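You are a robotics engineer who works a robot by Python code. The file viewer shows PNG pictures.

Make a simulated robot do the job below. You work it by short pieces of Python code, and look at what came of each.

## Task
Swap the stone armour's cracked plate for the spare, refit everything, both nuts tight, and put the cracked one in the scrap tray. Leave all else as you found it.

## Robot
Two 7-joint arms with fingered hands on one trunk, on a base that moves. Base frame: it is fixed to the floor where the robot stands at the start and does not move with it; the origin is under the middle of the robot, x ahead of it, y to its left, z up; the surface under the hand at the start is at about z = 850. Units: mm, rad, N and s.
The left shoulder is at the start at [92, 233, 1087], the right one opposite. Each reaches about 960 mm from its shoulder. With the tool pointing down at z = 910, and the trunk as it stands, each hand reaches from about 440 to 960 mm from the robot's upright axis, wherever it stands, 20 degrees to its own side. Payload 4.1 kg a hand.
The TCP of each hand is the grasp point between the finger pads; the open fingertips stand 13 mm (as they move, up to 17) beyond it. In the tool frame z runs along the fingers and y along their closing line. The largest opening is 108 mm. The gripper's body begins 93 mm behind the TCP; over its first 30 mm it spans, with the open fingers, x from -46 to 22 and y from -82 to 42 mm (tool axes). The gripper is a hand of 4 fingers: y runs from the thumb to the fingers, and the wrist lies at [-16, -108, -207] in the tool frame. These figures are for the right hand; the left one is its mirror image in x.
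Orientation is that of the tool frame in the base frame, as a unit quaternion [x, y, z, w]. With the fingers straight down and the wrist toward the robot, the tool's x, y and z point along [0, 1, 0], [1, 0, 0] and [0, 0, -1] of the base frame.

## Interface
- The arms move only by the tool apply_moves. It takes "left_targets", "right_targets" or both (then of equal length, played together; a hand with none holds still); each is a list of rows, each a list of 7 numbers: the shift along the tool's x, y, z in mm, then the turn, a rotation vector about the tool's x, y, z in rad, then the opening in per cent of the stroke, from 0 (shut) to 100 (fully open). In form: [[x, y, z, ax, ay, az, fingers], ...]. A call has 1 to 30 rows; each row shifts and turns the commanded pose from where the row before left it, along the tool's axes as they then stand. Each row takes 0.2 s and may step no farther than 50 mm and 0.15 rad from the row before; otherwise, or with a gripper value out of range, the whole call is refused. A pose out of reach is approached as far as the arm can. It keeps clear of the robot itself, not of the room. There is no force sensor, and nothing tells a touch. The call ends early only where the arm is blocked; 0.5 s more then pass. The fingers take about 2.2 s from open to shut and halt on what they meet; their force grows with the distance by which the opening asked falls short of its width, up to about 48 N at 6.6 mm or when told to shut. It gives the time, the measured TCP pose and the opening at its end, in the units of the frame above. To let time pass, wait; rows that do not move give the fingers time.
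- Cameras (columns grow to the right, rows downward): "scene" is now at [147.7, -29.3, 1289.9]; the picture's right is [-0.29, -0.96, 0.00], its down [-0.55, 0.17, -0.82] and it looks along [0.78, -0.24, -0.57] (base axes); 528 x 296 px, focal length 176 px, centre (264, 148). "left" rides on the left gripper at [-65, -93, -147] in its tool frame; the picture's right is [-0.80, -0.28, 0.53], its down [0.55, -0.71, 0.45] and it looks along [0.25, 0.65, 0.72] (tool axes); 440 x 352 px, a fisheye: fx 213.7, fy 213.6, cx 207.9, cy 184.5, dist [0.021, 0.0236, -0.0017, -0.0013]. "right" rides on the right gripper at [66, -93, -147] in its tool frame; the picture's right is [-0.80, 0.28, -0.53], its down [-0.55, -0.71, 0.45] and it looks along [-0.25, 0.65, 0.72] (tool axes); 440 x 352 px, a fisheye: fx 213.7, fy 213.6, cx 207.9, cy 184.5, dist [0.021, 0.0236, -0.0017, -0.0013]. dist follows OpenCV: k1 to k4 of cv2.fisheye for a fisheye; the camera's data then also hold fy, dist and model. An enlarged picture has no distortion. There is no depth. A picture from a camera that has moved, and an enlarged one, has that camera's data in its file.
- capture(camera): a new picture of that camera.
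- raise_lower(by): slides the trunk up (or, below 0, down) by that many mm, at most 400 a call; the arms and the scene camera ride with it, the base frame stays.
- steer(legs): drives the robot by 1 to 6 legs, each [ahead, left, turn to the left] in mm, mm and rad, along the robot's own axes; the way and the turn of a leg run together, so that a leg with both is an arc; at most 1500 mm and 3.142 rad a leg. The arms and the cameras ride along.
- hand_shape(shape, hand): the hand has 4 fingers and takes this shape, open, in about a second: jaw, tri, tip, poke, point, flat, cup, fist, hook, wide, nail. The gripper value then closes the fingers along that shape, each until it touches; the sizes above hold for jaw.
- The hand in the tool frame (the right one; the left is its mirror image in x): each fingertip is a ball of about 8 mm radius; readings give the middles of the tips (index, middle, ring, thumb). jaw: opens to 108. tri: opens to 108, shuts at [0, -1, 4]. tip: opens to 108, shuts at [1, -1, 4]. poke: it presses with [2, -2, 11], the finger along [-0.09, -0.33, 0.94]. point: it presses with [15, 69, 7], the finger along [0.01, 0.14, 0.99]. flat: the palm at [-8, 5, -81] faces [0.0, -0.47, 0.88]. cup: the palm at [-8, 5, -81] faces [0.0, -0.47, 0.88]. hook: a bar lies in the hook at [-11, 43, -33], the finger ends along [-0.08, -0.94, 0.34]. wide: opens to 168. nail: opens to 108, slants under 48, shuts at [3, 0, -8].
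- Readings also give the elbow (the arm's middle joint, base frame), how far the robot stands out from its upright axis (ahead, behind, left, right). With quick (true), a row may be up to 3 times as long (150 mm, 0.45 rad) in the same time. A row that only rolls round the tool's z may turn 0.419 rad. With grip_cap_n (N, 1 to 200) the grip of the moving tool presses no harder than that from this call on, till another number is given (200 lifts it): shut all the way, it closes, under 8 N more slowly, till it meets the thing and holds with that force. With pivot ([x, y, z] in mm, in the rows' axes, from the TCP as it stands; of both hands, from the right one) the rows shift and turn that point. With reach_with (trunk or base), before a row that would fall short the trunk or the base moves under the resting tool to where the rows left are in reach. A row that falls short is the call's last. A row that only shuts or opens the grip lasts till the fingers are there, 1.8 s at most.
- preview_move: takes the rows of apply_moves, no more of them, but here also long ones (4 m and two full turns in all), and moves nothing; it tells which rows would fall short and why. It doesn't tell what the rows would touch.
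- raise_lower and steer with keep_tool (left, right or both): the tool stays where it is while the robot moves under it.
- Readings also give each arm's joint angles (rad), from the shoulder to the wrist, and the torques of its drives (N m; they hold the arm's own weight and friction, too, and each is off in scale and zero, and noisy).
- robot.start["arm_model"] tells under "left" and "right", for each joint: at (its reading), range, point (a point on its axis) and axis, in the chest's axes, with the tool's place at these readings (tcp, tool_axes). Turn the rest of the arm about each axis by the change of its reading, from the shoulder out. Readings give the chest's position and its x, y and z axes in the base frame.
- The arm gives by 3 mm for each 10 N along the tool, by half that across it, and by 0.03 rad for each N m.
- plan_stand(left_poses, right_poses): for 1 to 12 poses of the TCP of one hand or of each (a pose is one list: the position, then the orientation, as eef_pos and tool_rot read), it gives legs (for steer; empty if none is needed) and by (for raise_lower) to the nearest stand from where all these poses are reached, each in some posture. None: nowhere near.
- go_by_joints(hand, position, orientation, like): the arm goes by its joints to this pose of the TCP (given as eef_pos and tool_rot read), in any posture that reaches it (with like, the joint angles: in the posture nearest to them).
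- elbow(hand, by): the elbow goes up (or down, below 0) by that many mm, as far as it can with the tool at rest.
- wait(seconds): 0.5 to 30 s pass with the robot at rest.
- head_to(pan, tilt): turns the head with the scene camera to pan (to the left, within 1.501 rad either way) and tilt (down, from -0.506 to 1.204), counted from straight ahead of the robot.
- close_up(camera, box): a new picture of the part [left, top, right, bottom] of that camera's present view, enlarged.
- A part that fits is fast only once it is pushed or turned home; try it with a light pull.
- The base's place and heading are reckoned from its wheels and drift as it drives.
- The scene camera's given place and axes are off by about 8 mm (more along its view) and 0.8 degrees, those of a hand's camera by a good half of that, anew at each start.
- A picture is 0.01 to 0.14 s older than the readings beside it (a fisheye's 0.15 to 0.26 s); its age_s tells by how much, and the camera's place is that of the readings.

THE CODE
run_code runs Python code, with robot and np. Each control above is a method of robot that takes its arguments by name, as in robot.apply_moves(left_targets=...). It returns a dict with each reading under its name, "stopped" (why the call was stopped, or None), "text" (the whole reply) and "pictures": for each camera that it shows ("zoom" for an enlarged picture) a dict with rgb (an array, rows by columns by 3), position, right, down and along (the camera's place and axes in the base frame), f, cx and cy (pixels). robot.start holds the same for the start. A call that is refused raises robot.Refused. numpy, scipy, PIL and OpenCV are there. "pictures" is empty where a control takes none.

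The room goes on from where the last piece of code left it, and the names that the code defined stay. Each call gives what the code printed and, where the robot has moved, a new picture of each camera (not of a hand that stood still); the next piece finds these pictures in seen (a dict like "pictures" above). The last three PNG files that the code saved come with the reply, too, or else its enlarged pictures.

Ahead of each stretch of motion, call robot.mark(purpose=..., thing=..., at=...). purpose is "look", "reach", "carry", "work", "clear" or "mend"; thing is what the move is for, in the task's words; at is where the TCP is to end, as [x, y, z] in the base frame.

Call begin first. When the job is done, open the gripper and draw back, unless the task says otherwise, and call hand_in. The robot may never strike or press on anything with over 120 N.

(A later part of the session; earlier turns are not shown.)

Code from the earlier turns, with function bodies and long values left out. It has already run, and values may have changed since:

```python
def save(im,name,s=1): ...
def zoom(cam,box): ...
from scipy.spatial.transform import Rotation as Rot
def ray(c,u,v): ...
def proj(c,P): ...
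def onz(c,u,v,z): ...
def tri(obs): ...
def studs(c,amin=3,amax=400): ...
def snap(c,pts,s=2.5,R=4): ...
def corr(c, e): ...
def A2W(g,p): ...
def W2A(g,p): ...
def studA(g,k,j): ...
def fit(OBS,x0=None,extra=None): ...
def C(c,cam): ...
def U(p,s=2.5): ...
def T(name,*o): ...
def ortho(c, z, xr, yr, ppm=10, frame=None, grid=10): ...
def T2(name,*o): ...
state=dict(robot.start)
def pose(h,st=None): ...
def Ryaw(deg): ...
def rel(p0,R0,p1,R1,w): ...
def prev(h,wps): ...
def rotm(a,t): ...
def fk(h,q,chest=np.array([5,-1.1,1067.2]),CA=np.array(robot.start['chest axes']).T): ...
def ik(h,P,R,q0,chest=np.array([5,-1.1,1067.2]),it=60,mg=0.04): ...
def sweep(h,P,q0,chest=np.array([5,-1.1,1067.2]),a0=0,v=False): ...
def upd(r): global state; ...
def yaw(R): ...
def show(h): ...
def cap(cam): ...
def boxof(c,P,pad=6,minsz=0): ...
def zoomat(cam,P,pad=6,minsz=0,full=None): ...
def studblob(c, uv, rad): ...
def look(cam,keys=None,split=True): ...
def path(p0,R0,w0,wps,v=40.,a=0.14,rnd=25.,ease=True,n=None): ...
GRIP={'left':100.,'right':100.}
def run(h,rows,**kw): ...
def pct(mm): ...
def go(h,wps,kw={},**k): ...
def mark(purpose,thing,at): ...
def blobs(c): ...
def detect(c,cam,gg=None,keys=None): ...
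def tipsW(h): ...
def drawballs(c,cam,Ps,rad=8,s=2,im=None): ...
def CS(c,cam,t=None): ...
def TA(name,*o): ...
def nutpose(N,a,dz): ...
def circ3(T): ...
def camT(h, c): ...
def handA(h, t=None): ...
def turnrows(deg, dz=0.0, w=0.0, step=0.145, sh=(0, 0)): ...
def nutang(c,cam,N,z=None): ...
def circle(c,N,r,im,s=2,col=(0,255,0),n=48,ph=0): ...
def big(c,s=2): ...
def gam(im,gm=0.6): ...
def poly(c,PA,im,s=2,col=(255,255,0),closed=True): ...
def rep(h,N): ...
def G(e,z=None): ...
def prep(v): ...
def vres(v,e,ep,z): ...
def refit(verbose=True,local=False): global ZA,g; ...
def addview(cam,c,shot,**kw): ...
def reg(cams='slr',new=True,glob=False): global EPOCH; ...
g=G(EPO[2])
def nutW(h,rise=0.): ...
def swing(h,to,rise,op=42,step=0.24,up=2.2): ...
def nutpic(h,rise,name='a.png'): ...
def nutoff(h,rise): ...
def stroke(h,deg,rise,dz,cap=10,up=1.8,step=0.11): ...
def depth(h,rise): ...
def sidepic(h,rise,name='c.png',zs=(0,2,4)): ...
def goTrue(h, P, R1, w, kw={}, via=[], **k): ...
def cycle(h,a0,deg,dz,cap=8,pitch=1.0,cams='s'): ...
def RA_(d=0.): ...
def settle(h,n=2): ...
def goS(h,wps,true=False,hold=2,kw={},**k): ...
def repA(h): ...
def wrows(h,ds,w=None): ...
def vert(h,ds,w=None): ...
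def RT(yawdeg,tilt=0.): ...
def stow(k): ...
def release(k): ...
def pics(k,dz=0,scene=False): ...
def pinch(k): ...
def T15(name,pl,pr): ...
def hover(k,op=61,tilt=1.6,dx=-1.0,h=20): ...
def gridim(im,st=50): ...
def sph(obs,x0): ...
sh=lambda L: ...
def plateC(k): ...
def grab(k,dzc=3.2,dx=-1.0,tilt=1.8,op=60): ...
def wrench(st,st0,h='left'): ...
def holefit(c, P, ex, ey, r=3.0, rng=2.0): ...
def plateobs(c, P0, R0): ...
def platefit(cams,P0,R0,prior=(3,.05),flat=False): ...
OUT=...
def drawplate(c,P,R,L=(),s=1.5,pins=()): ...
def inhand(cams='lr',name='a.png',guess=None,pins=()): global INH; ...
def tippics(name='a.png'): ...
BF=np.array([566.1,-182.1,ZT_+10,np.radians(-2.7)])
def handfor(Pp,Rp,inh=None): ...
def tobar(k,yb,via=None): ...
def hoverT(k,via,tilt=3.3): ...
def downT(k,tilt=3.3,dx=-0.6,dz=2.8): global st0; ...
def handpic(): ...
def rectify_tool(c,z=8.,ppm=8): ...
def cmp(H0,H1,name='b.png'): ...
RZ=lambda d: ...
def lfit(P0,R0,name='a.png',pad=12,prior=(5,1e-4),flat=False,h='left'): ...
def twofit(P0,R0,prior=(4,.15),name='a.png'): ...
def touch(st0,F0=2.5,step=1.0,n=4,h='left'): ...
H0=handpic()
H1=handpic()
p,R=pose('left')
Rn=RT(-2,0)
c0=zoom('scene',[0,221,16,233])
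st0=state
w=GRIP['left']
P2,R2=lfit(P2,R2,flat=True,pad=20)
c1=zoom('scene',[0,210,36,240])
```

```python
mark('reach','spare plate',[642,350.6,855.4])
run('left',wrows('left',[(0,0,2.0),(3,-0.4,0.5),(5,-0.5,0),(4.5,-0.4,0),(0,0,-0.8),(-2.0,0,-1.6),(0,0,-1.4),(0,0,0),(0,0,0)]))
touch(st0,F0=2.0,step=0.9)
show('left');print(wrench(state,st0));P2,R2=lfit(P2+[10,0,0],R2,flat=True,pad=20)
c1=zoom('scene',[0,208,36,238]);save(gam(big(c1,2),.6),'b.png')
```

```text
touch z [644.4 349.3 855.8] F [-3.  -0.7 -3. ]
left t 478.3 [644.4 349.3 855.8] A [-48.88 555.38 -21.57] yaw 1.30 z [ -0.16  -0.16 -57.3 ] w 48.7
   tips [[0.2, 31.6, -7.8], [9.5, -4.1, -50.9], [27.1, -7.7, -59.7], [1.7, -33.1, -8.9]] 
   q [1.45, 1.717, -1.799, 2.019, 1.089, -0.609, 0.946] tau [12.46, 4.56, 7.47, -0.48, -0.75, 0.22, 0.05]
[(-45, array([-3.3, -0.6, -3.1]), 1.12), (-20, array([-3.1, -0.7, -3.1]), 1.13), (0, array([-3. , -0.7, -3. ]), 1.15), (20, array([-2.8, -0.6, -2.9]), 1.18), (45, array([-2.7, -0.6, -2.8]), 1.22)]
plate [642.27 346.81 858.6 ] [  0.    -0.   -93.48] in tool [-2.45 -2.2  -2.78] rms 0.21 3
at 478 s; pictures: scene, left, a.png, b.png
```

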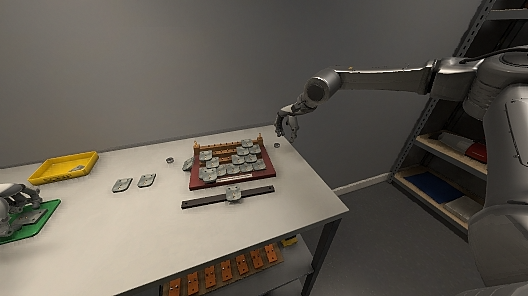

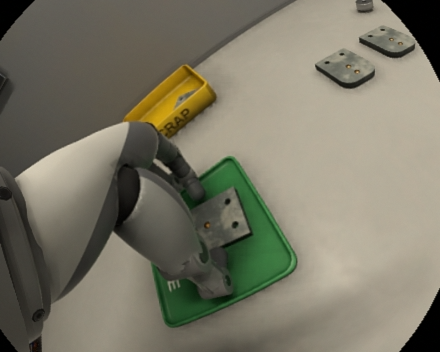

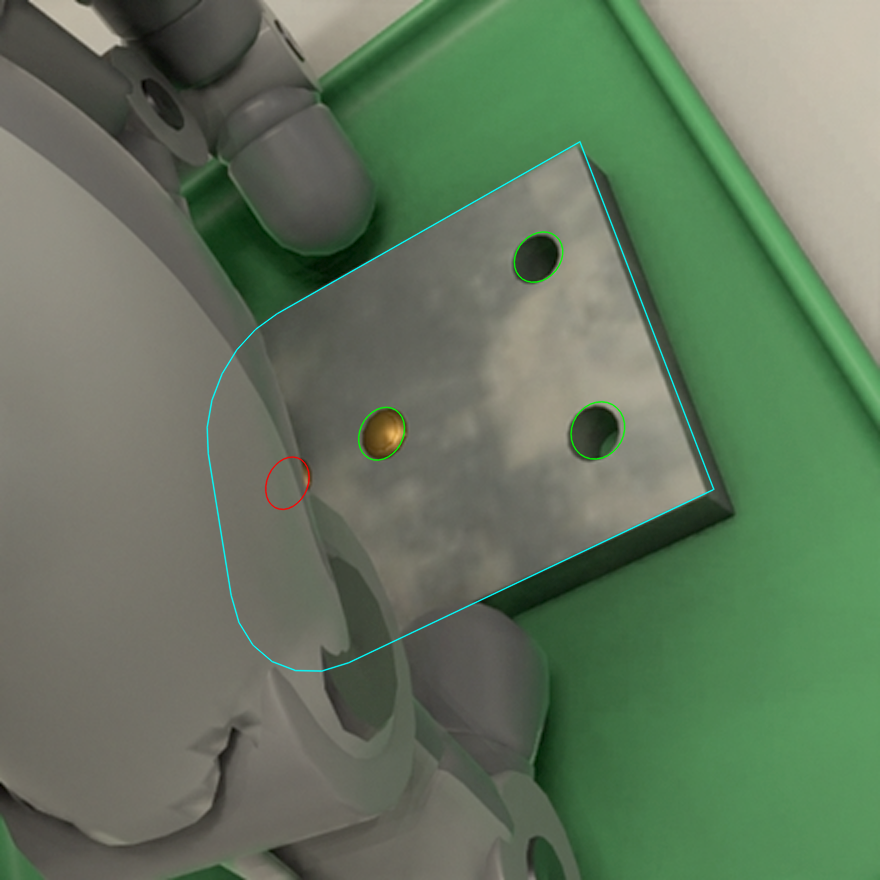

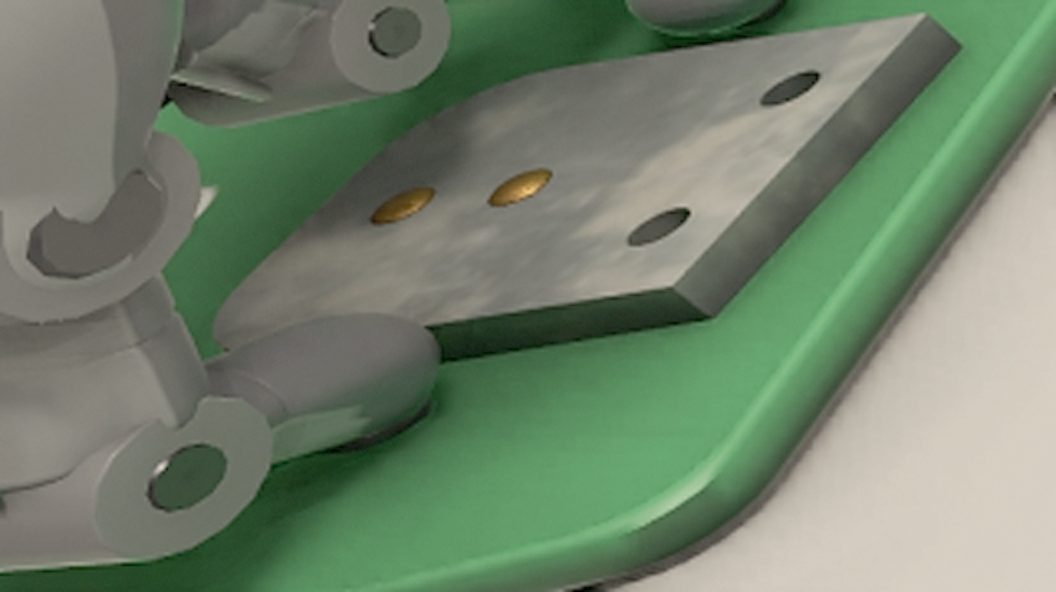

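```python
run('left',[[-1.0,0,0.3,0,0,0,GRIP['left']],[0,0,0,0,0,0,0]],grip_cap_n=6);print(state['left_width'],state['left_fingertips'])
upd(robot.wait(seconds=2.0))
show('left');print(wrench(state,st0)[2]);P2,R2=lfit(P2,R2,flat=True,pad=20)
c1=zoom('scene',[0,208,36,238]);save(gam(big(c1,2),.6),'b.png')
```

```text
44.4 [[-0.7, 28.5, -8.6], [9.5, -4.1, -50.9], [27.1, -7.7, -59.7], [1.1, -30.9, -8.4]]
left t 481.2 [643.9 347.7 853.3] A [-49.29 553.76 -24.07] yaw 1.30 z [ -0.16  -0.   -57.3 ] w 41.3
   tips [[-1.8, 26.3, -9.6], [9.8, -3.0, -63.1], [27.4, -4.5, -71.3], [0.3, -29.2, -9.3]] 
   q [1.449, 1.716, -1.799, 2.021, 1.082, -0.611, 0.955] tau [13.05, 5.26, 8.43, -0.94, -0.98, 0.33, 0.05]
(0, array([-2.7, -0.2, -1.1]), 0.81)
plate [642.89 346.6  858.6 ] [  0.    -0.   -93.49] in tool [-1.08 -1.05 -5.29] rms 0.19 3
at 481 s; pictures: scene, left, a.png, b.png
```

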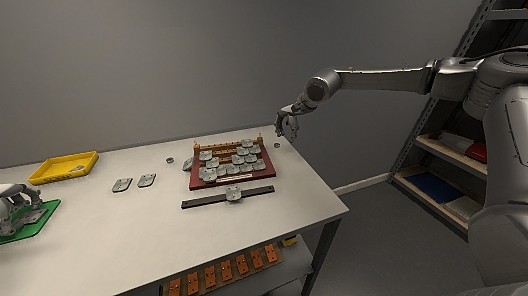

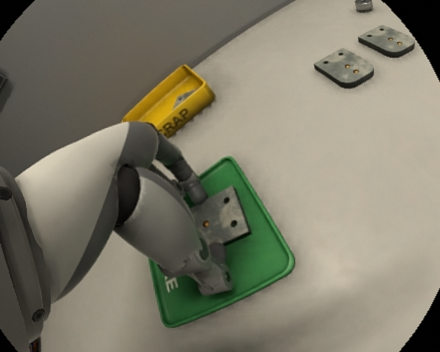

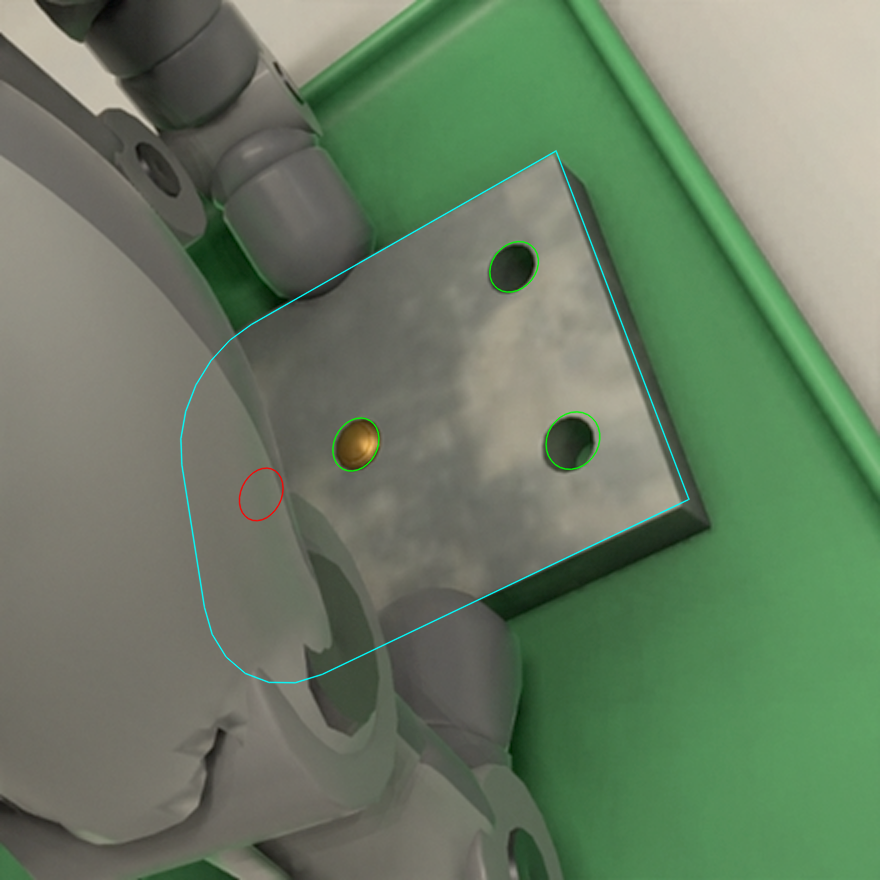

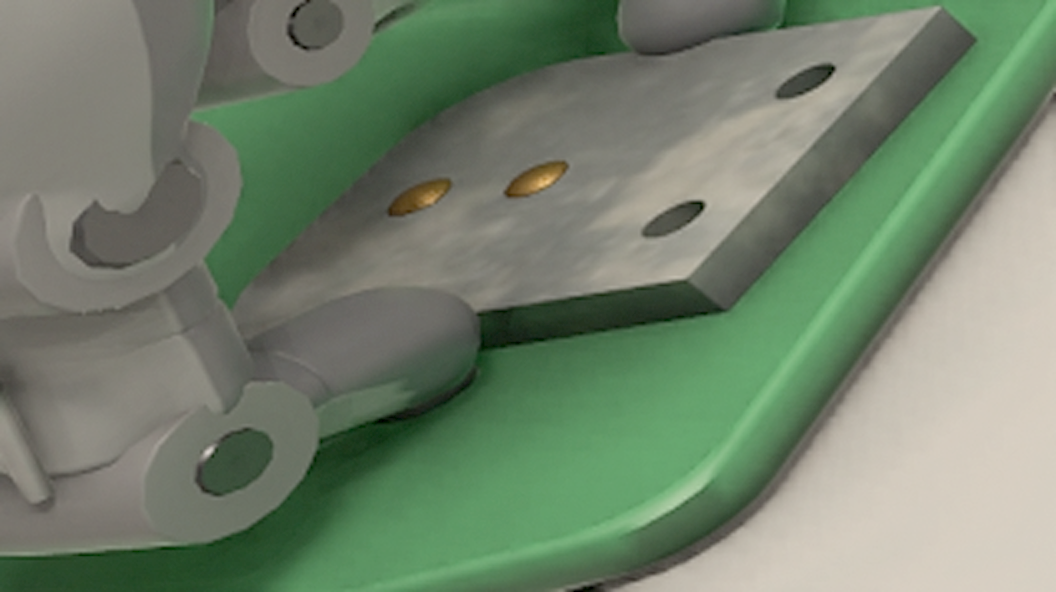

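```python
mark('carry','spare plate',pose('left')[0]+[0,0,6])
H0=handpic()
run('left',vert('left',(0.6,0.8,1.0,1.3,1.5,1.3,0,0)));show('left');H1=handpic();cmp(H0,H1)
c1=zoom('scene',[0,206,36,236]);save(gam(big(c1,2),.6),'c.png')
```

```text
left t 483.0 [643.1 348.2 858. ] A [-50.12 554.22 -19.37] yaw 0.97 z [ -0.24  -0.08 -57.3 ] w 37.3
   tips [[-1.1, 24.5, -8.5], [9.9, -2.8, -62.0], [28.4, -5.1, -69.9], [1.3, -27.8, -9.0]] 
   q [1.459, 1.721, -1.794, 2.025, 1.107, -0.623, 0.935] tau [14.29, 4.67, 9.05, -1.38, -1.05, 0.39, 0.03]
at 483 s; pictures: scene, left, b.png, c.png
```

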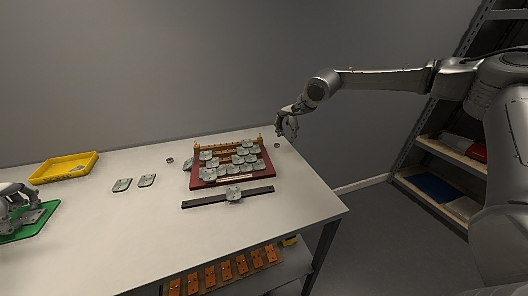

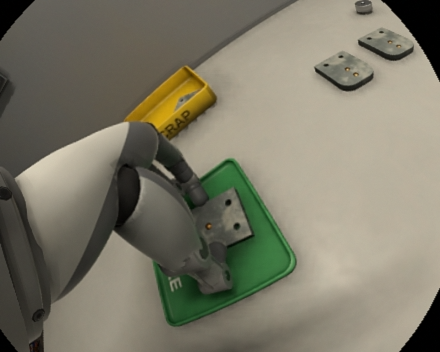

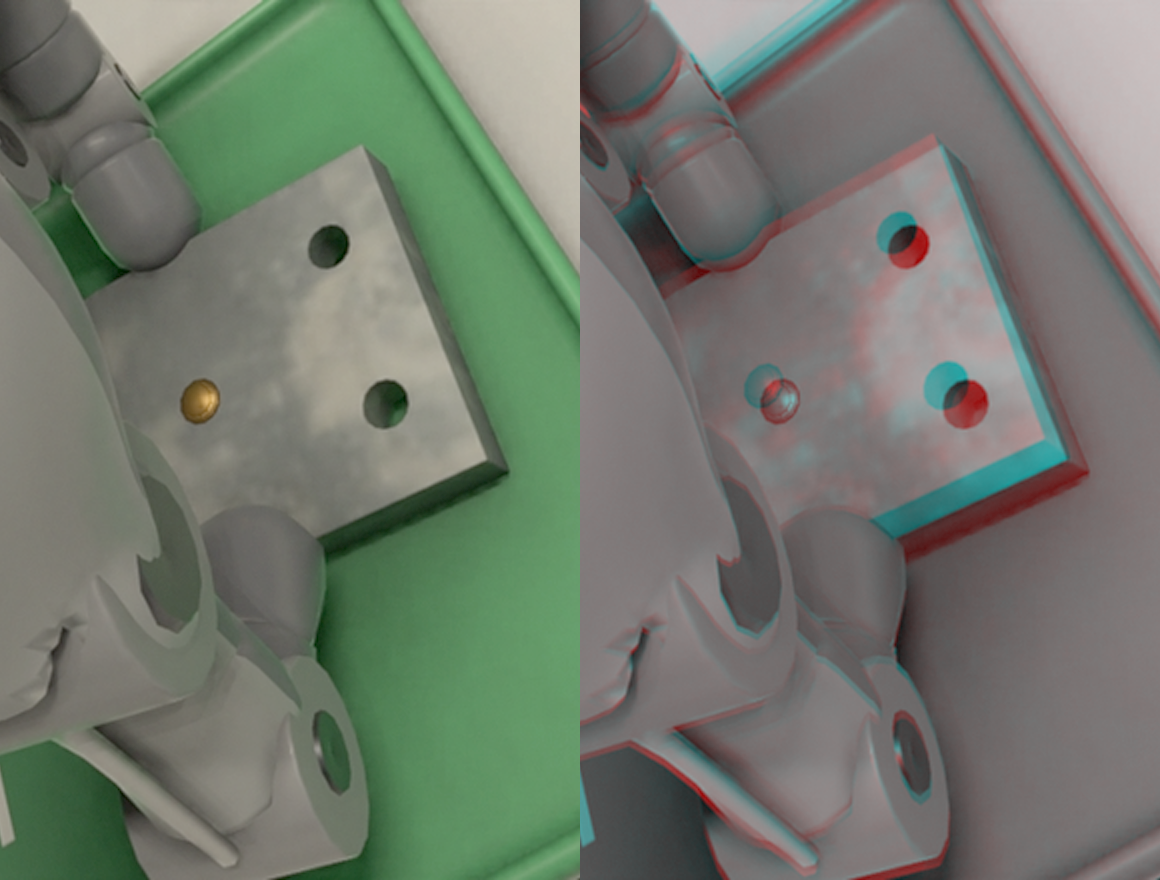

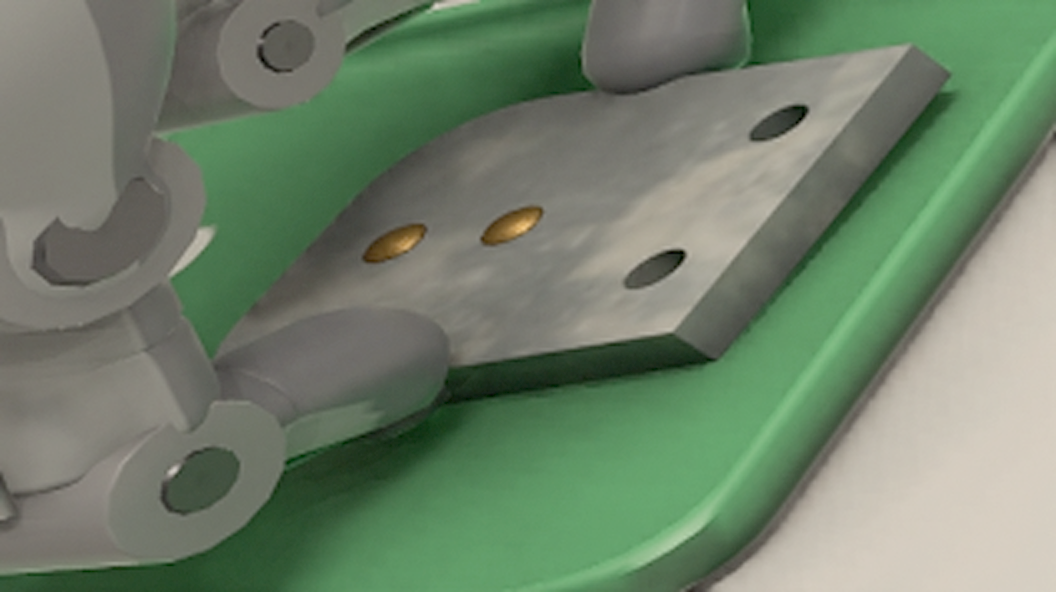

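```python
run('left',vert('left',(0.7,1.0,1.2,1.1,0,0)));show('left');H2=handpic();cmp(H1,H2)
c1=zoom('scene',[0,205,36,235]);save(gam(big(c1,2),.6),'c.png')
```

```text
left t 484.3 [643.5 348.1 862.3] A [-49.71 554.14 -15.07] yaw 1.13 z [ -0.24  -0.25 -57.3 ] w 38.4
   tips [[-1.1, 24.5, -8.5], [10.1, -2.9, -62.9], [27.4, -5.4, -71.6], [1.3, -27.8, -9.0]] 
   q [1.464, 1.724, -1.789, 2.028, 1.115, -0.63, 0.929] tau [15.38, 5.4, 10.27, -1.72, -1.4, 0.64, 0.06]
at 484 s; pictures: scene, left, b.png, c.png
```

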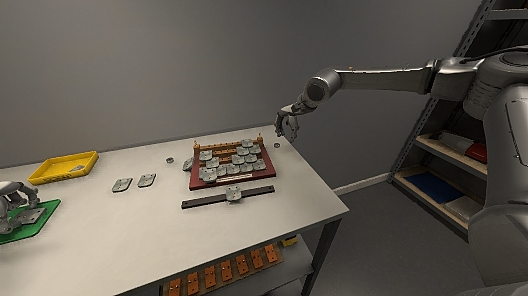

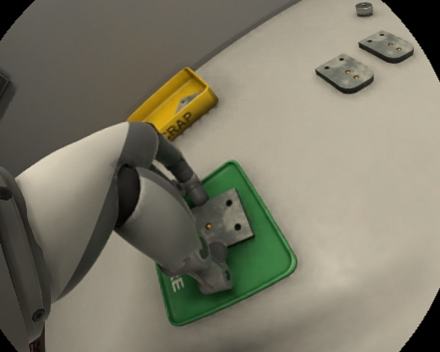

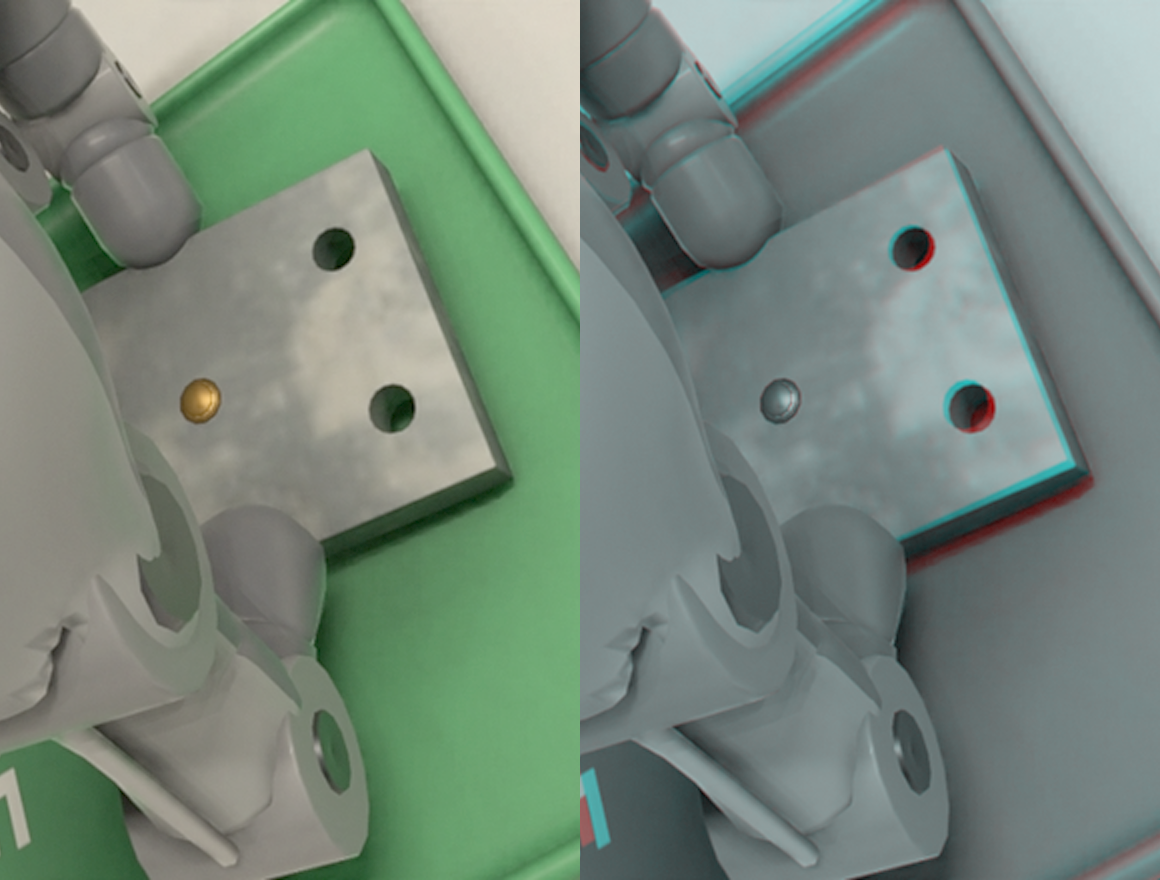

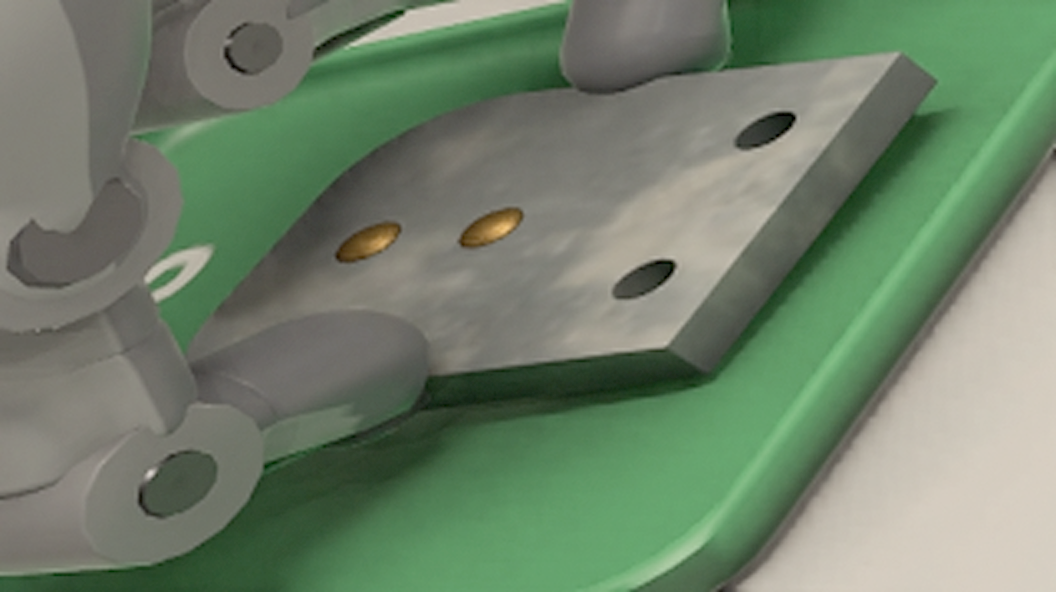

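```python
run('left',vert('left',(1.5,2.5,2.5,1.5,0,0)));show('left');H3=handpic();cmp(H2,H3,'c.png')
p,R=pose('left');P2,R2=twofit(p+R.apply([-1,-1,-1]),Rot.from_euler('xyz',[4,4,-93.5],degrees=True))
INH=(R.inv().apply(P2-p),R.inv()*R2);print('lowest',(P2+R2.apply(OUT+[0,0,-8]))[:,2].min())
for yw in (92,80,70):
    r=prev('left',[((620,200,868),RT(yw*.3,0)),((590,30,868),RT(yw*.75,0)),((571,-82,876),RT(yw,0)),((571,-82,864),RT(yw,0))]);print(yw,r['text'][:300])
```

```text
left t 485.8 [642.9 348.6 870.1] A [-50.34 554.6   -7.27] yaw 0.97 z [ -0.24  -0.25 -57.3 ] w 38.4
   tips [[-1.1, 24.5, -8.5], [10.1, -2.9, -62.9], [27.4, -5.4, -71.6], [1.3, -27.8, -9.0]] 
   q [1.478, 1.731, -1.78, 2.03, 1.143, -0.648, 0.906] tau [15.46, 5.67, 10.43, -1.35, -1.49, 0.59, 0.11]
plate [640.02 345.81 873.07] [  5.43   1.84 -93.81] rms 0.52 [3, 4] front,back [[641.9, 373.7, 874.0], [638.2, 317.9, 872.2]] tool [[25.1, -0.6, -4.0], [-30.6, -5.3, -1.9]]
lowest 862.1285822001419
92 every row is in reach
left fingertips at the last pose, as now bent (base frame): [[573.0, -57.0, 870.0], [563.0, -86.0, 924.0], [545.0, -89.0, 932.0], [573.0, -110.0, 870.0]]
80 every row is in reach
left fingertips at the last pose, as now bent (base frame): [[578.0, -58.0, 870.0], [562.0, -84.0, 924.0], [544.0, -83.0, 932.0], [567.0, -110.0, 870.0]]
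70 every row is in reach
left fingertips at the last pose, as now bent (base frame): [[582.0, -59.0, 870.0], [562.0, -82.0, 924.0], [545.0, -78.0, 932.0], [562.0, -108.0, 870.0]]
at 486 s; pictures: scene, left, c.png, a.png, b.png
```

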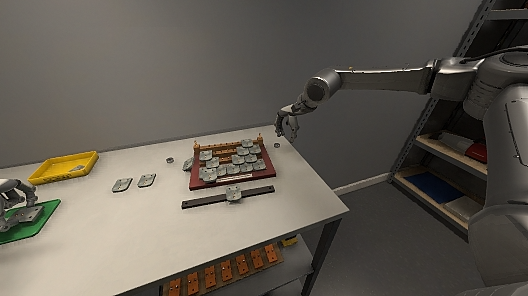

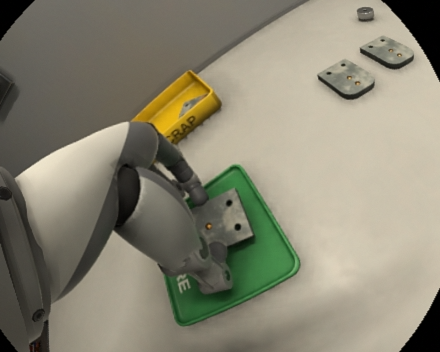

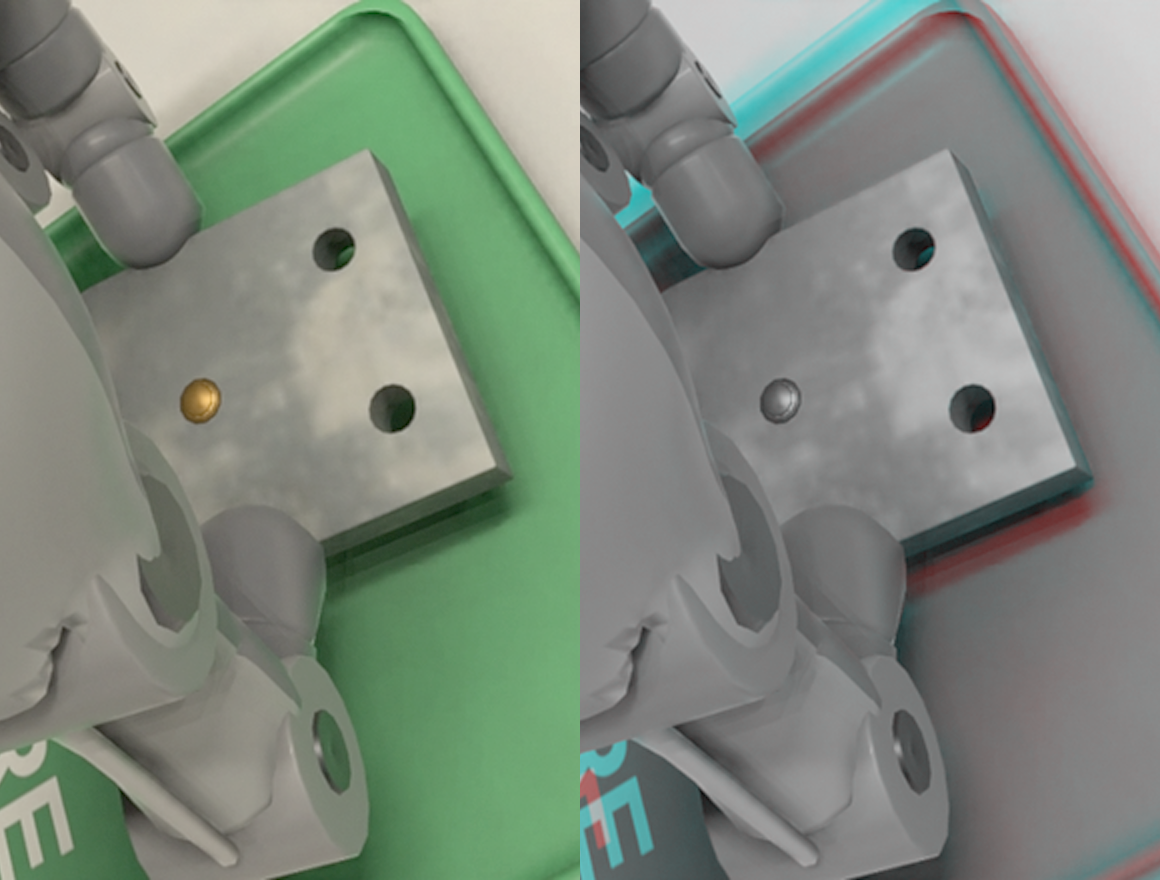

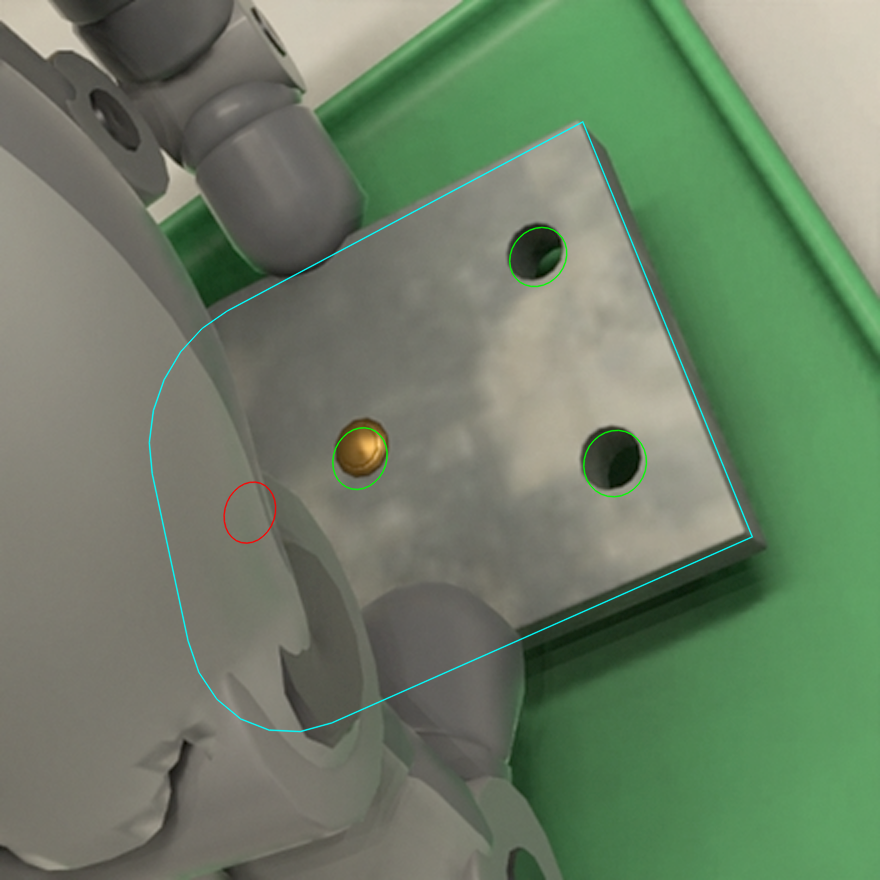

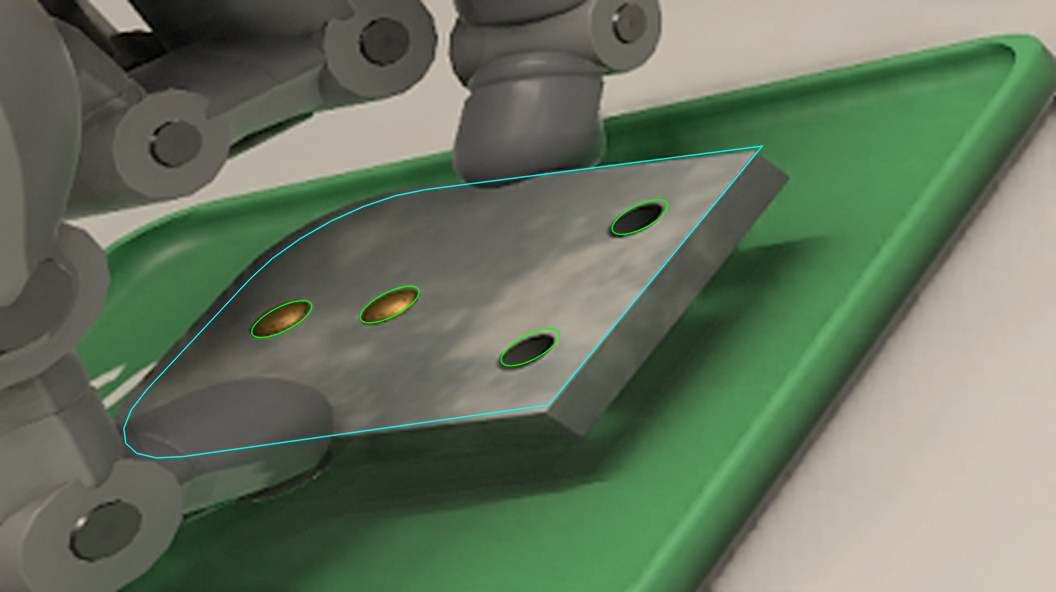

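```python
INH=(np.array([-2.0,-2.0,-1.8]),INH[1]);H3=handpic()
Pp=A2W(BF,(0,95,8));Rp=Rot.from_euler('z',BF[3]);P,R1=handfor(Pp,Rp);print(P,yaw(R1),R1.apply([0,0,1])*57.3);mark('carry','spare plate',P)
goS('left',[((638,255,870),RT(14,2),0),((618,160,865),RT(38,4),0),((590,40,867),RT(70,5),0),((574,-40,878),R1,0),(P+[0,4,13],R1,0),(P+[0,0,7],R1,0)],v=22,rnd=30,hold=1)
show('left');H4=handpic();cmp(H3,H4,'c.png')
p,R=pose('left');P2,R2=twofit(p+R.apply(INH[0]),R*INH[1]);print(W2A(BF,P2))
```

```text
[568.56 -85.48 864.52] 92.09856268442374 [  1.83  -5.73 -56.98]
left t 491.9 [570.9 -86.1 869.8] A [-99.87 116.77  -7.57] yaw 91.99 z [  1.92  -5.12 -57.04] w 37.7
   tips [[-1.1, 24.5, -8.5], [10.1, -2.9, -62.9], [27.4, -5.4, -71.6], [1.3, -27.8, -9.0]] 
   q [2.377, 0.339, -2.258, 1.988, 2.227, -1.079, 3.016] tau [20.57, 9.62, 2.98, -3.88, -1.03, -0.55, 0.13]
plate [572.82 -88.03 870.88] [ 1.12  4.19 -1.97] rms 0.64 [3, 4] front,back [[544.9, -87.1, 872.9], [600.7, -89.0, 868.8]] tool [[25.9, -0.4, -3.9], [-29.7, -3.8, 2.2]]
[ 2.28 94.28 12.31]
at 492 s; pictures: scene, left, c.png, a.png, b.png
```

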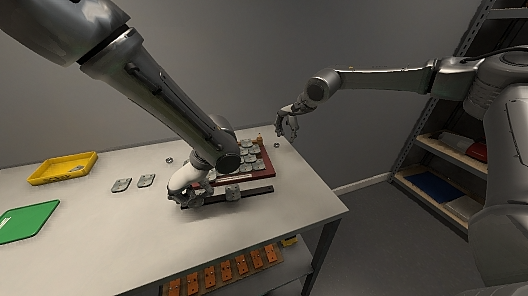

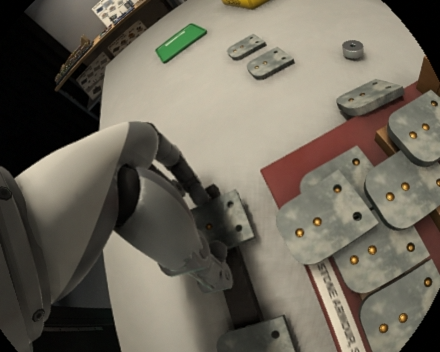

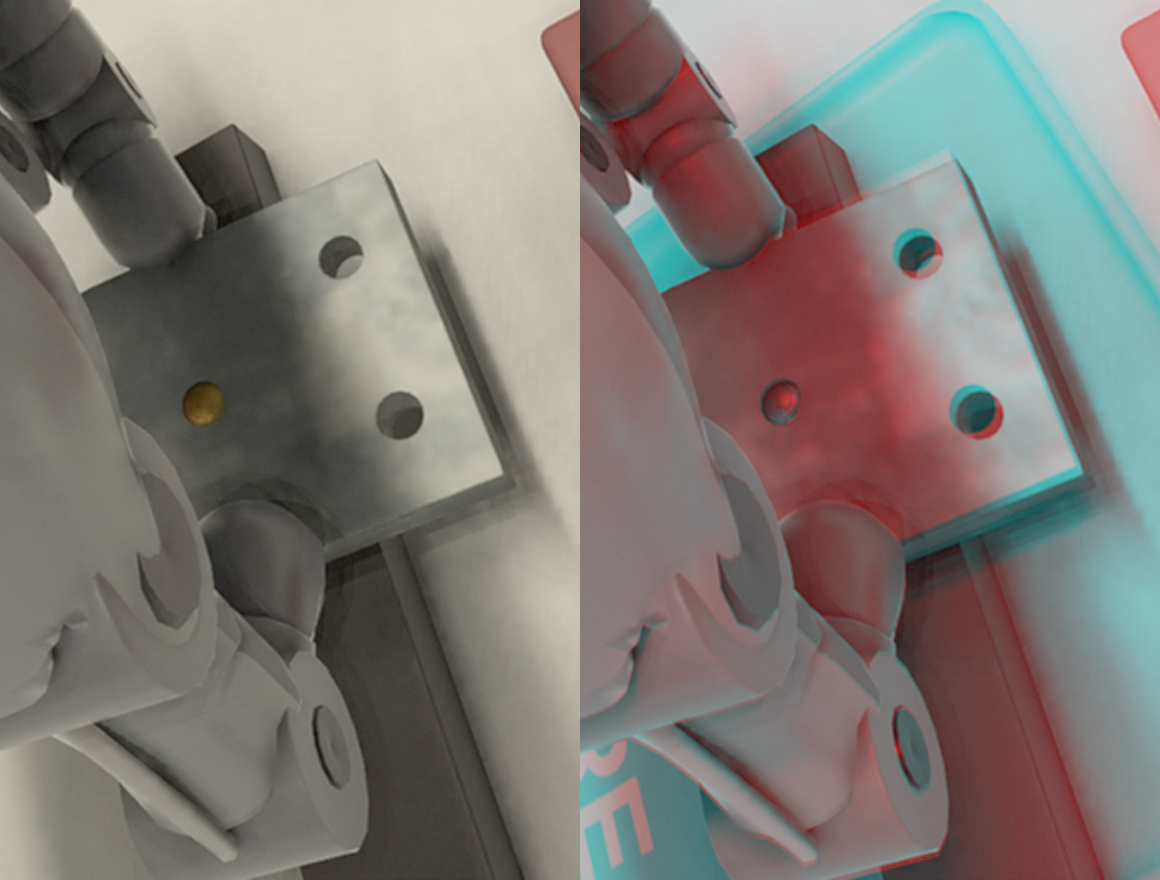

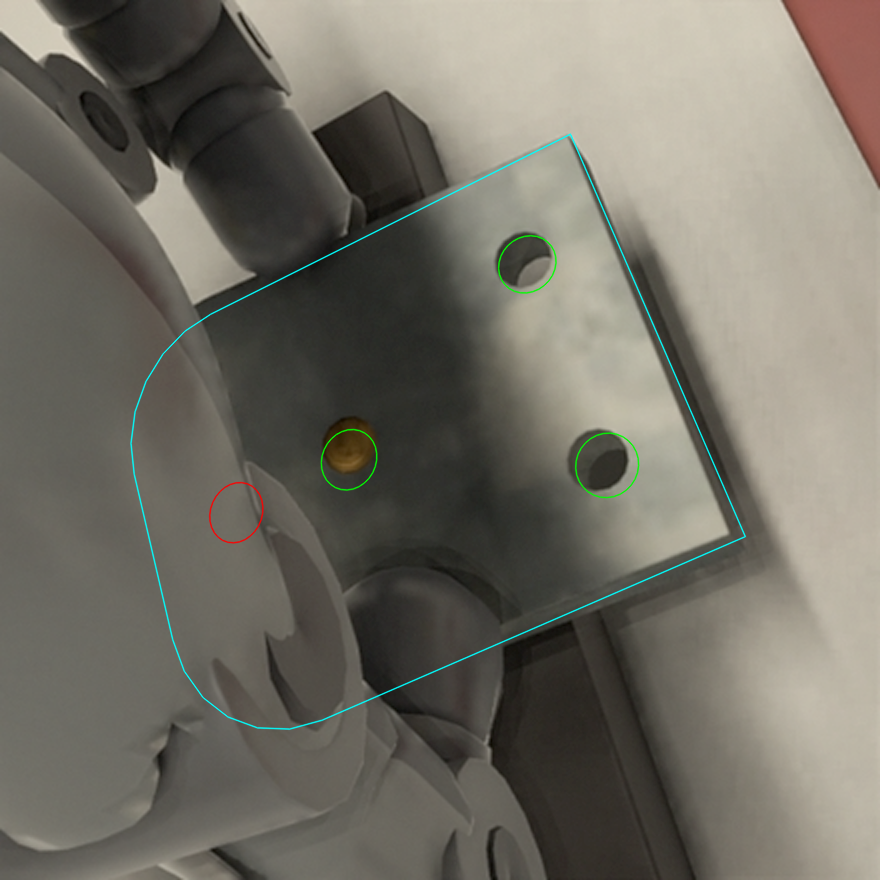

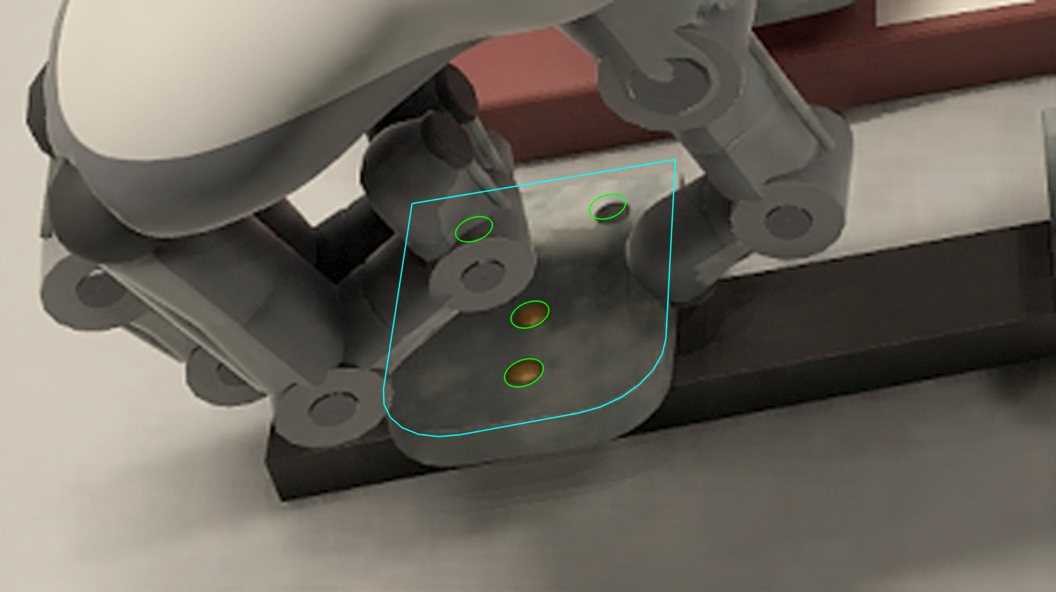

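```python
st0=state
run('left',wrows('left',[(-1.0,0,-1.8),(-0.8,0,-1.6),(0,0,-1.0),(0,0,0)]));print(wrench(state,st0)[2]);p,R=pose('left')
mark('clear','spare plate',p+[0,0,28])
run('left',[[0,0,0,0,0,0,pct(52)]])
Pp=A2W(BF,(0,95,8))
mark('reach','spare plate',Pp+[0,0,3])
goS('left',[(p+[0,0,12],R,pct(56)),(Pp+[-6,0,32],RT(68,2),pct(70))],v=12,rnd=6,hold=0)
upd(robot.hand_shape(shape='tip',hand='left'));GRIP['left']=100
Rk=RT(-1,-1);Ph=Pp+[1,-1.5,20]
goS('left',[(Pp+[-6,0,32],RT(25,0),pct(66)),(Ph+[0,0,6],Rk,pct(63)),(Ph,Rk,pct(63))],v=5,rnd=5,hold=2)
reg('slr');repA('left')
def flatfit(P0,R0,cams='ls',name='a.png',pad=12,**kw):
    cs=[]
    for cam in cams:
        try:cs.append(CS(zoomat(cam,P0+R0.apply(OUT),pad=pad),cam))
        except robot.Refused:pass
    P1,R1,O,rms=platefit(cs,P0,R0,**({'flat':True} if not kw else kw));p,R=handA('left')
    print('plate',P1,R1.as_euler('xyz',degrees=True),'A',W2A(g,P1),'tool',R.inv().apply(P1-p),'rms %.2f'%rms,[len(L) for c,L in O]);save(drawplate(O[0][0],P1,R1,O[0][1],s=2),name);return P1,R1
P2,R2=flatfit(Pp,Rot.from_euler('z',-2,degrees=True));print(W2A(BF,P2))
```

```text
(0, array([-0. ,  0.8, -2.4]), 0.7)
board [ 664.49 -207.01   -2.89] {'s': 20, 'l': 20, 'r': 20}
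true A [-99.7  114.15  11.59] yaw rel 1.95 tilt [0.84 0.39] | read A [-98.83 113.27  10.53] w 64.8 tau [19.71, 4.54, 6.27, -2.06, -1.16, -0.42, 0.12]
plate [570.78 -81.71 866.57] [ 0.  -0.  -2.6] A [-99.92 120.41 -10.8 ] tool [ 6.1  -0.33 22.43] rms 0.22 [4, 1]
[ -0.06 100.5    8.  ]
at 500 s; pictures: scene, left, a.png
```

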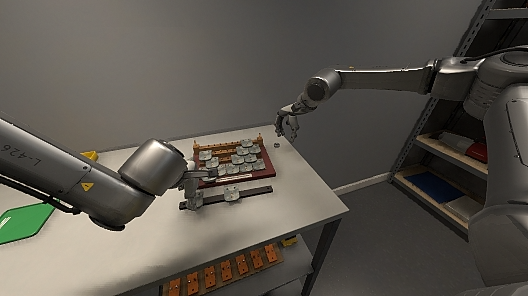

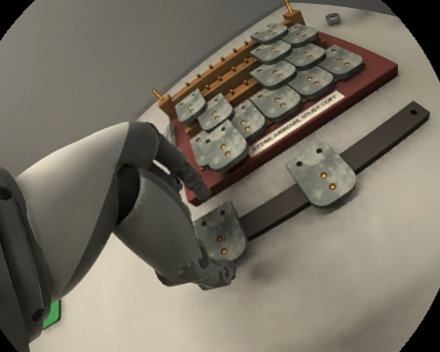

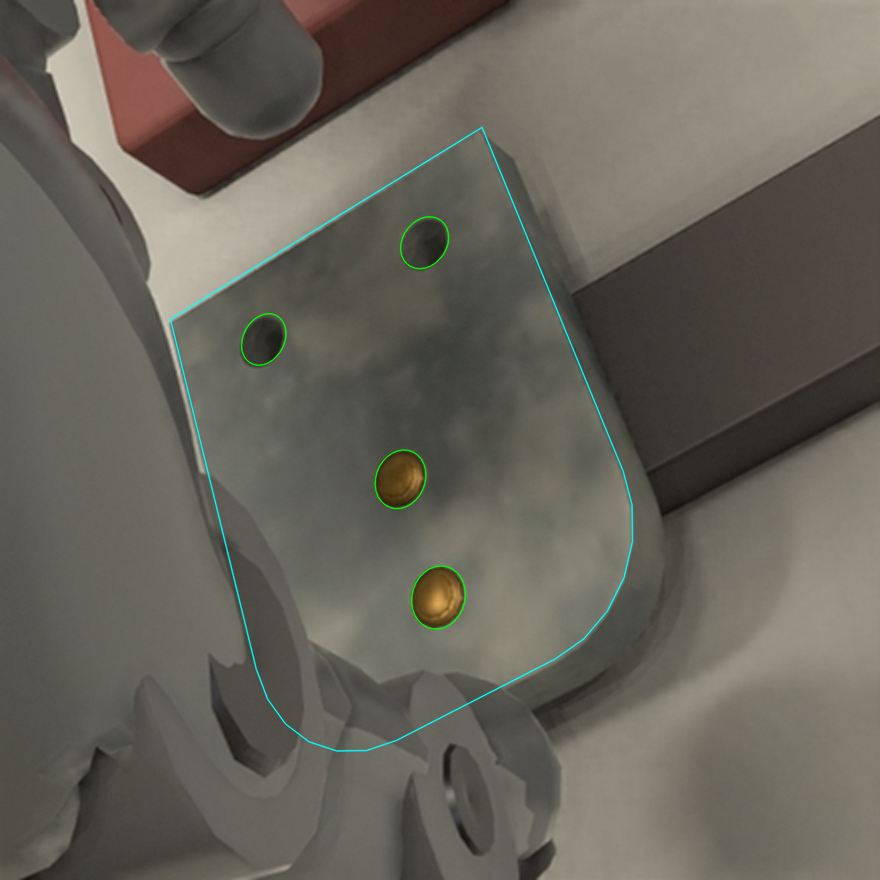

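```python
def deepdown(Pp,Rp,thing,z=2.5,tilt=-1.,dy=-1.3,dx=1.5,dyaw=1.5):
    Rk=RT(Rp.as_euler('xyz',degrees=True)[2]+dyaw,tilt);P=Pp-Rk.apply([dx,dy,z]);mark('reach',thing,P);w=GRIP['left']
    goS('left',[(P+[0,0,13],Rk,w),(P+[0,0,-0.8],Rk,w)],true=True,v=6,rnd=4,hold=2);reg('slr');repA('left')
    return flatfit(Pp,Rp)
st0=state;P2,R2=deepdown(P2,R2,'spare plate');print(state['left_fingertips'],wrench(state,st0)[2])
```

```text
board [ 664.53 -207.18   -2.87] {'s': 20, 'l': 20, 'r': 20}
true A [-97.7  117.33 -11.13] yaw rel 1.98 tilt [ 1.27 -0.25] | read A [-97.29 116.76 -12.17] w 64.8 tau [19.41, 3.81, 6.38, -1.59, -1.34, -0.47, 0.09]
plate [570.63 -82.01 866.57] [ 0.   0.  -2.6] A [-100.04  120.32  -10.8 ] tool [ 3.07 -2.23 -0.4 ] rms 0.13 [4, 1]
[[-1.0, 39.6, 3.7], [10.0, -4.1, -50.7], [26.5, -6.8, -59.9], [4.3, -39.9, 2.9]] (0, array([-0.6, -0.1,  0.4]), 1.53)
at 502 s; pictures: scene, left, a.png
```

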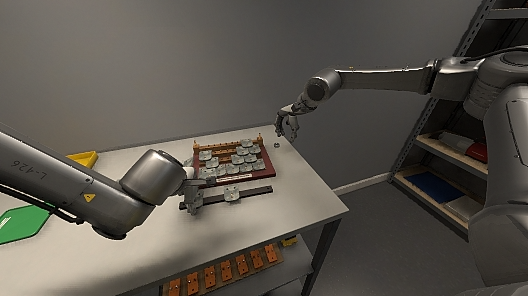

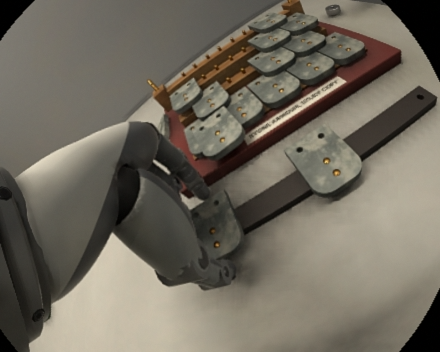

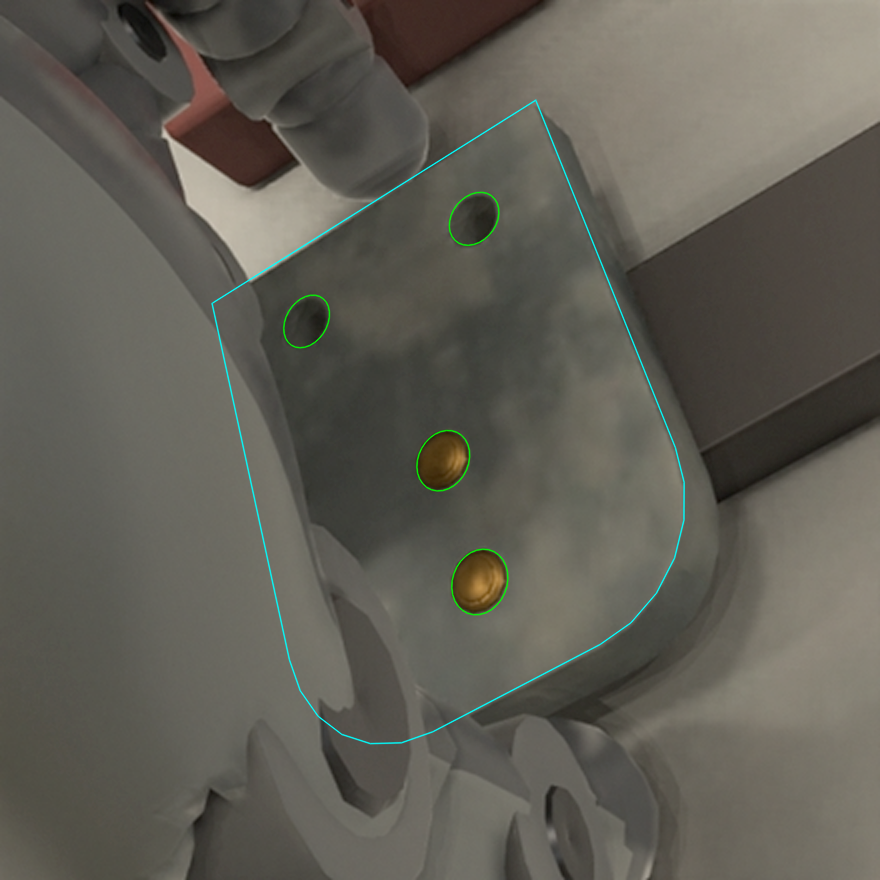

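```python
run('left',wrows('left',[(-0.8,1.2,2.2),(0,0,0.6),(0,0,0)]));reg('slr');P2,R2=flatfit(P2,R2)
p,R=handA('left');t=R.inv().apply(P2-p)
if 0.5<t[2]<4.0:
    run('left',[[0,0,0,0,0,0,0]],grip_cap_n=8);upd(robot.wait(seconds=1.6));print(state['left_width'],state['left_fingertips']);H0=handpic()
    mark('carry','spare plate',p+[0,0,10])
    run('left',vert('left',(1.5,2.5,3,3,0,0)));H1=handpic();cmp(H0,H1);reg('slr');repA('left')
    p,R=handA('left');P2,R2=flatfit(p+R.apply([1.5,-1.3,t[2]]),R2,prior=(2,.03));print(state['left_width'],state['left_fingertips'])
```

```text
board [ 664.78 -207.25   -2.93] {'s': 20, 'l': 20, 'r': 20}
plate [571.27 -81.99 866.58] [-0.   0.  -2.4] A [-99.77 120.33 -10.79] tool [1.13 0.13 4.92] rms 0.34 [4, 2]
at 503 s; pictures: scene, left, a.png
```

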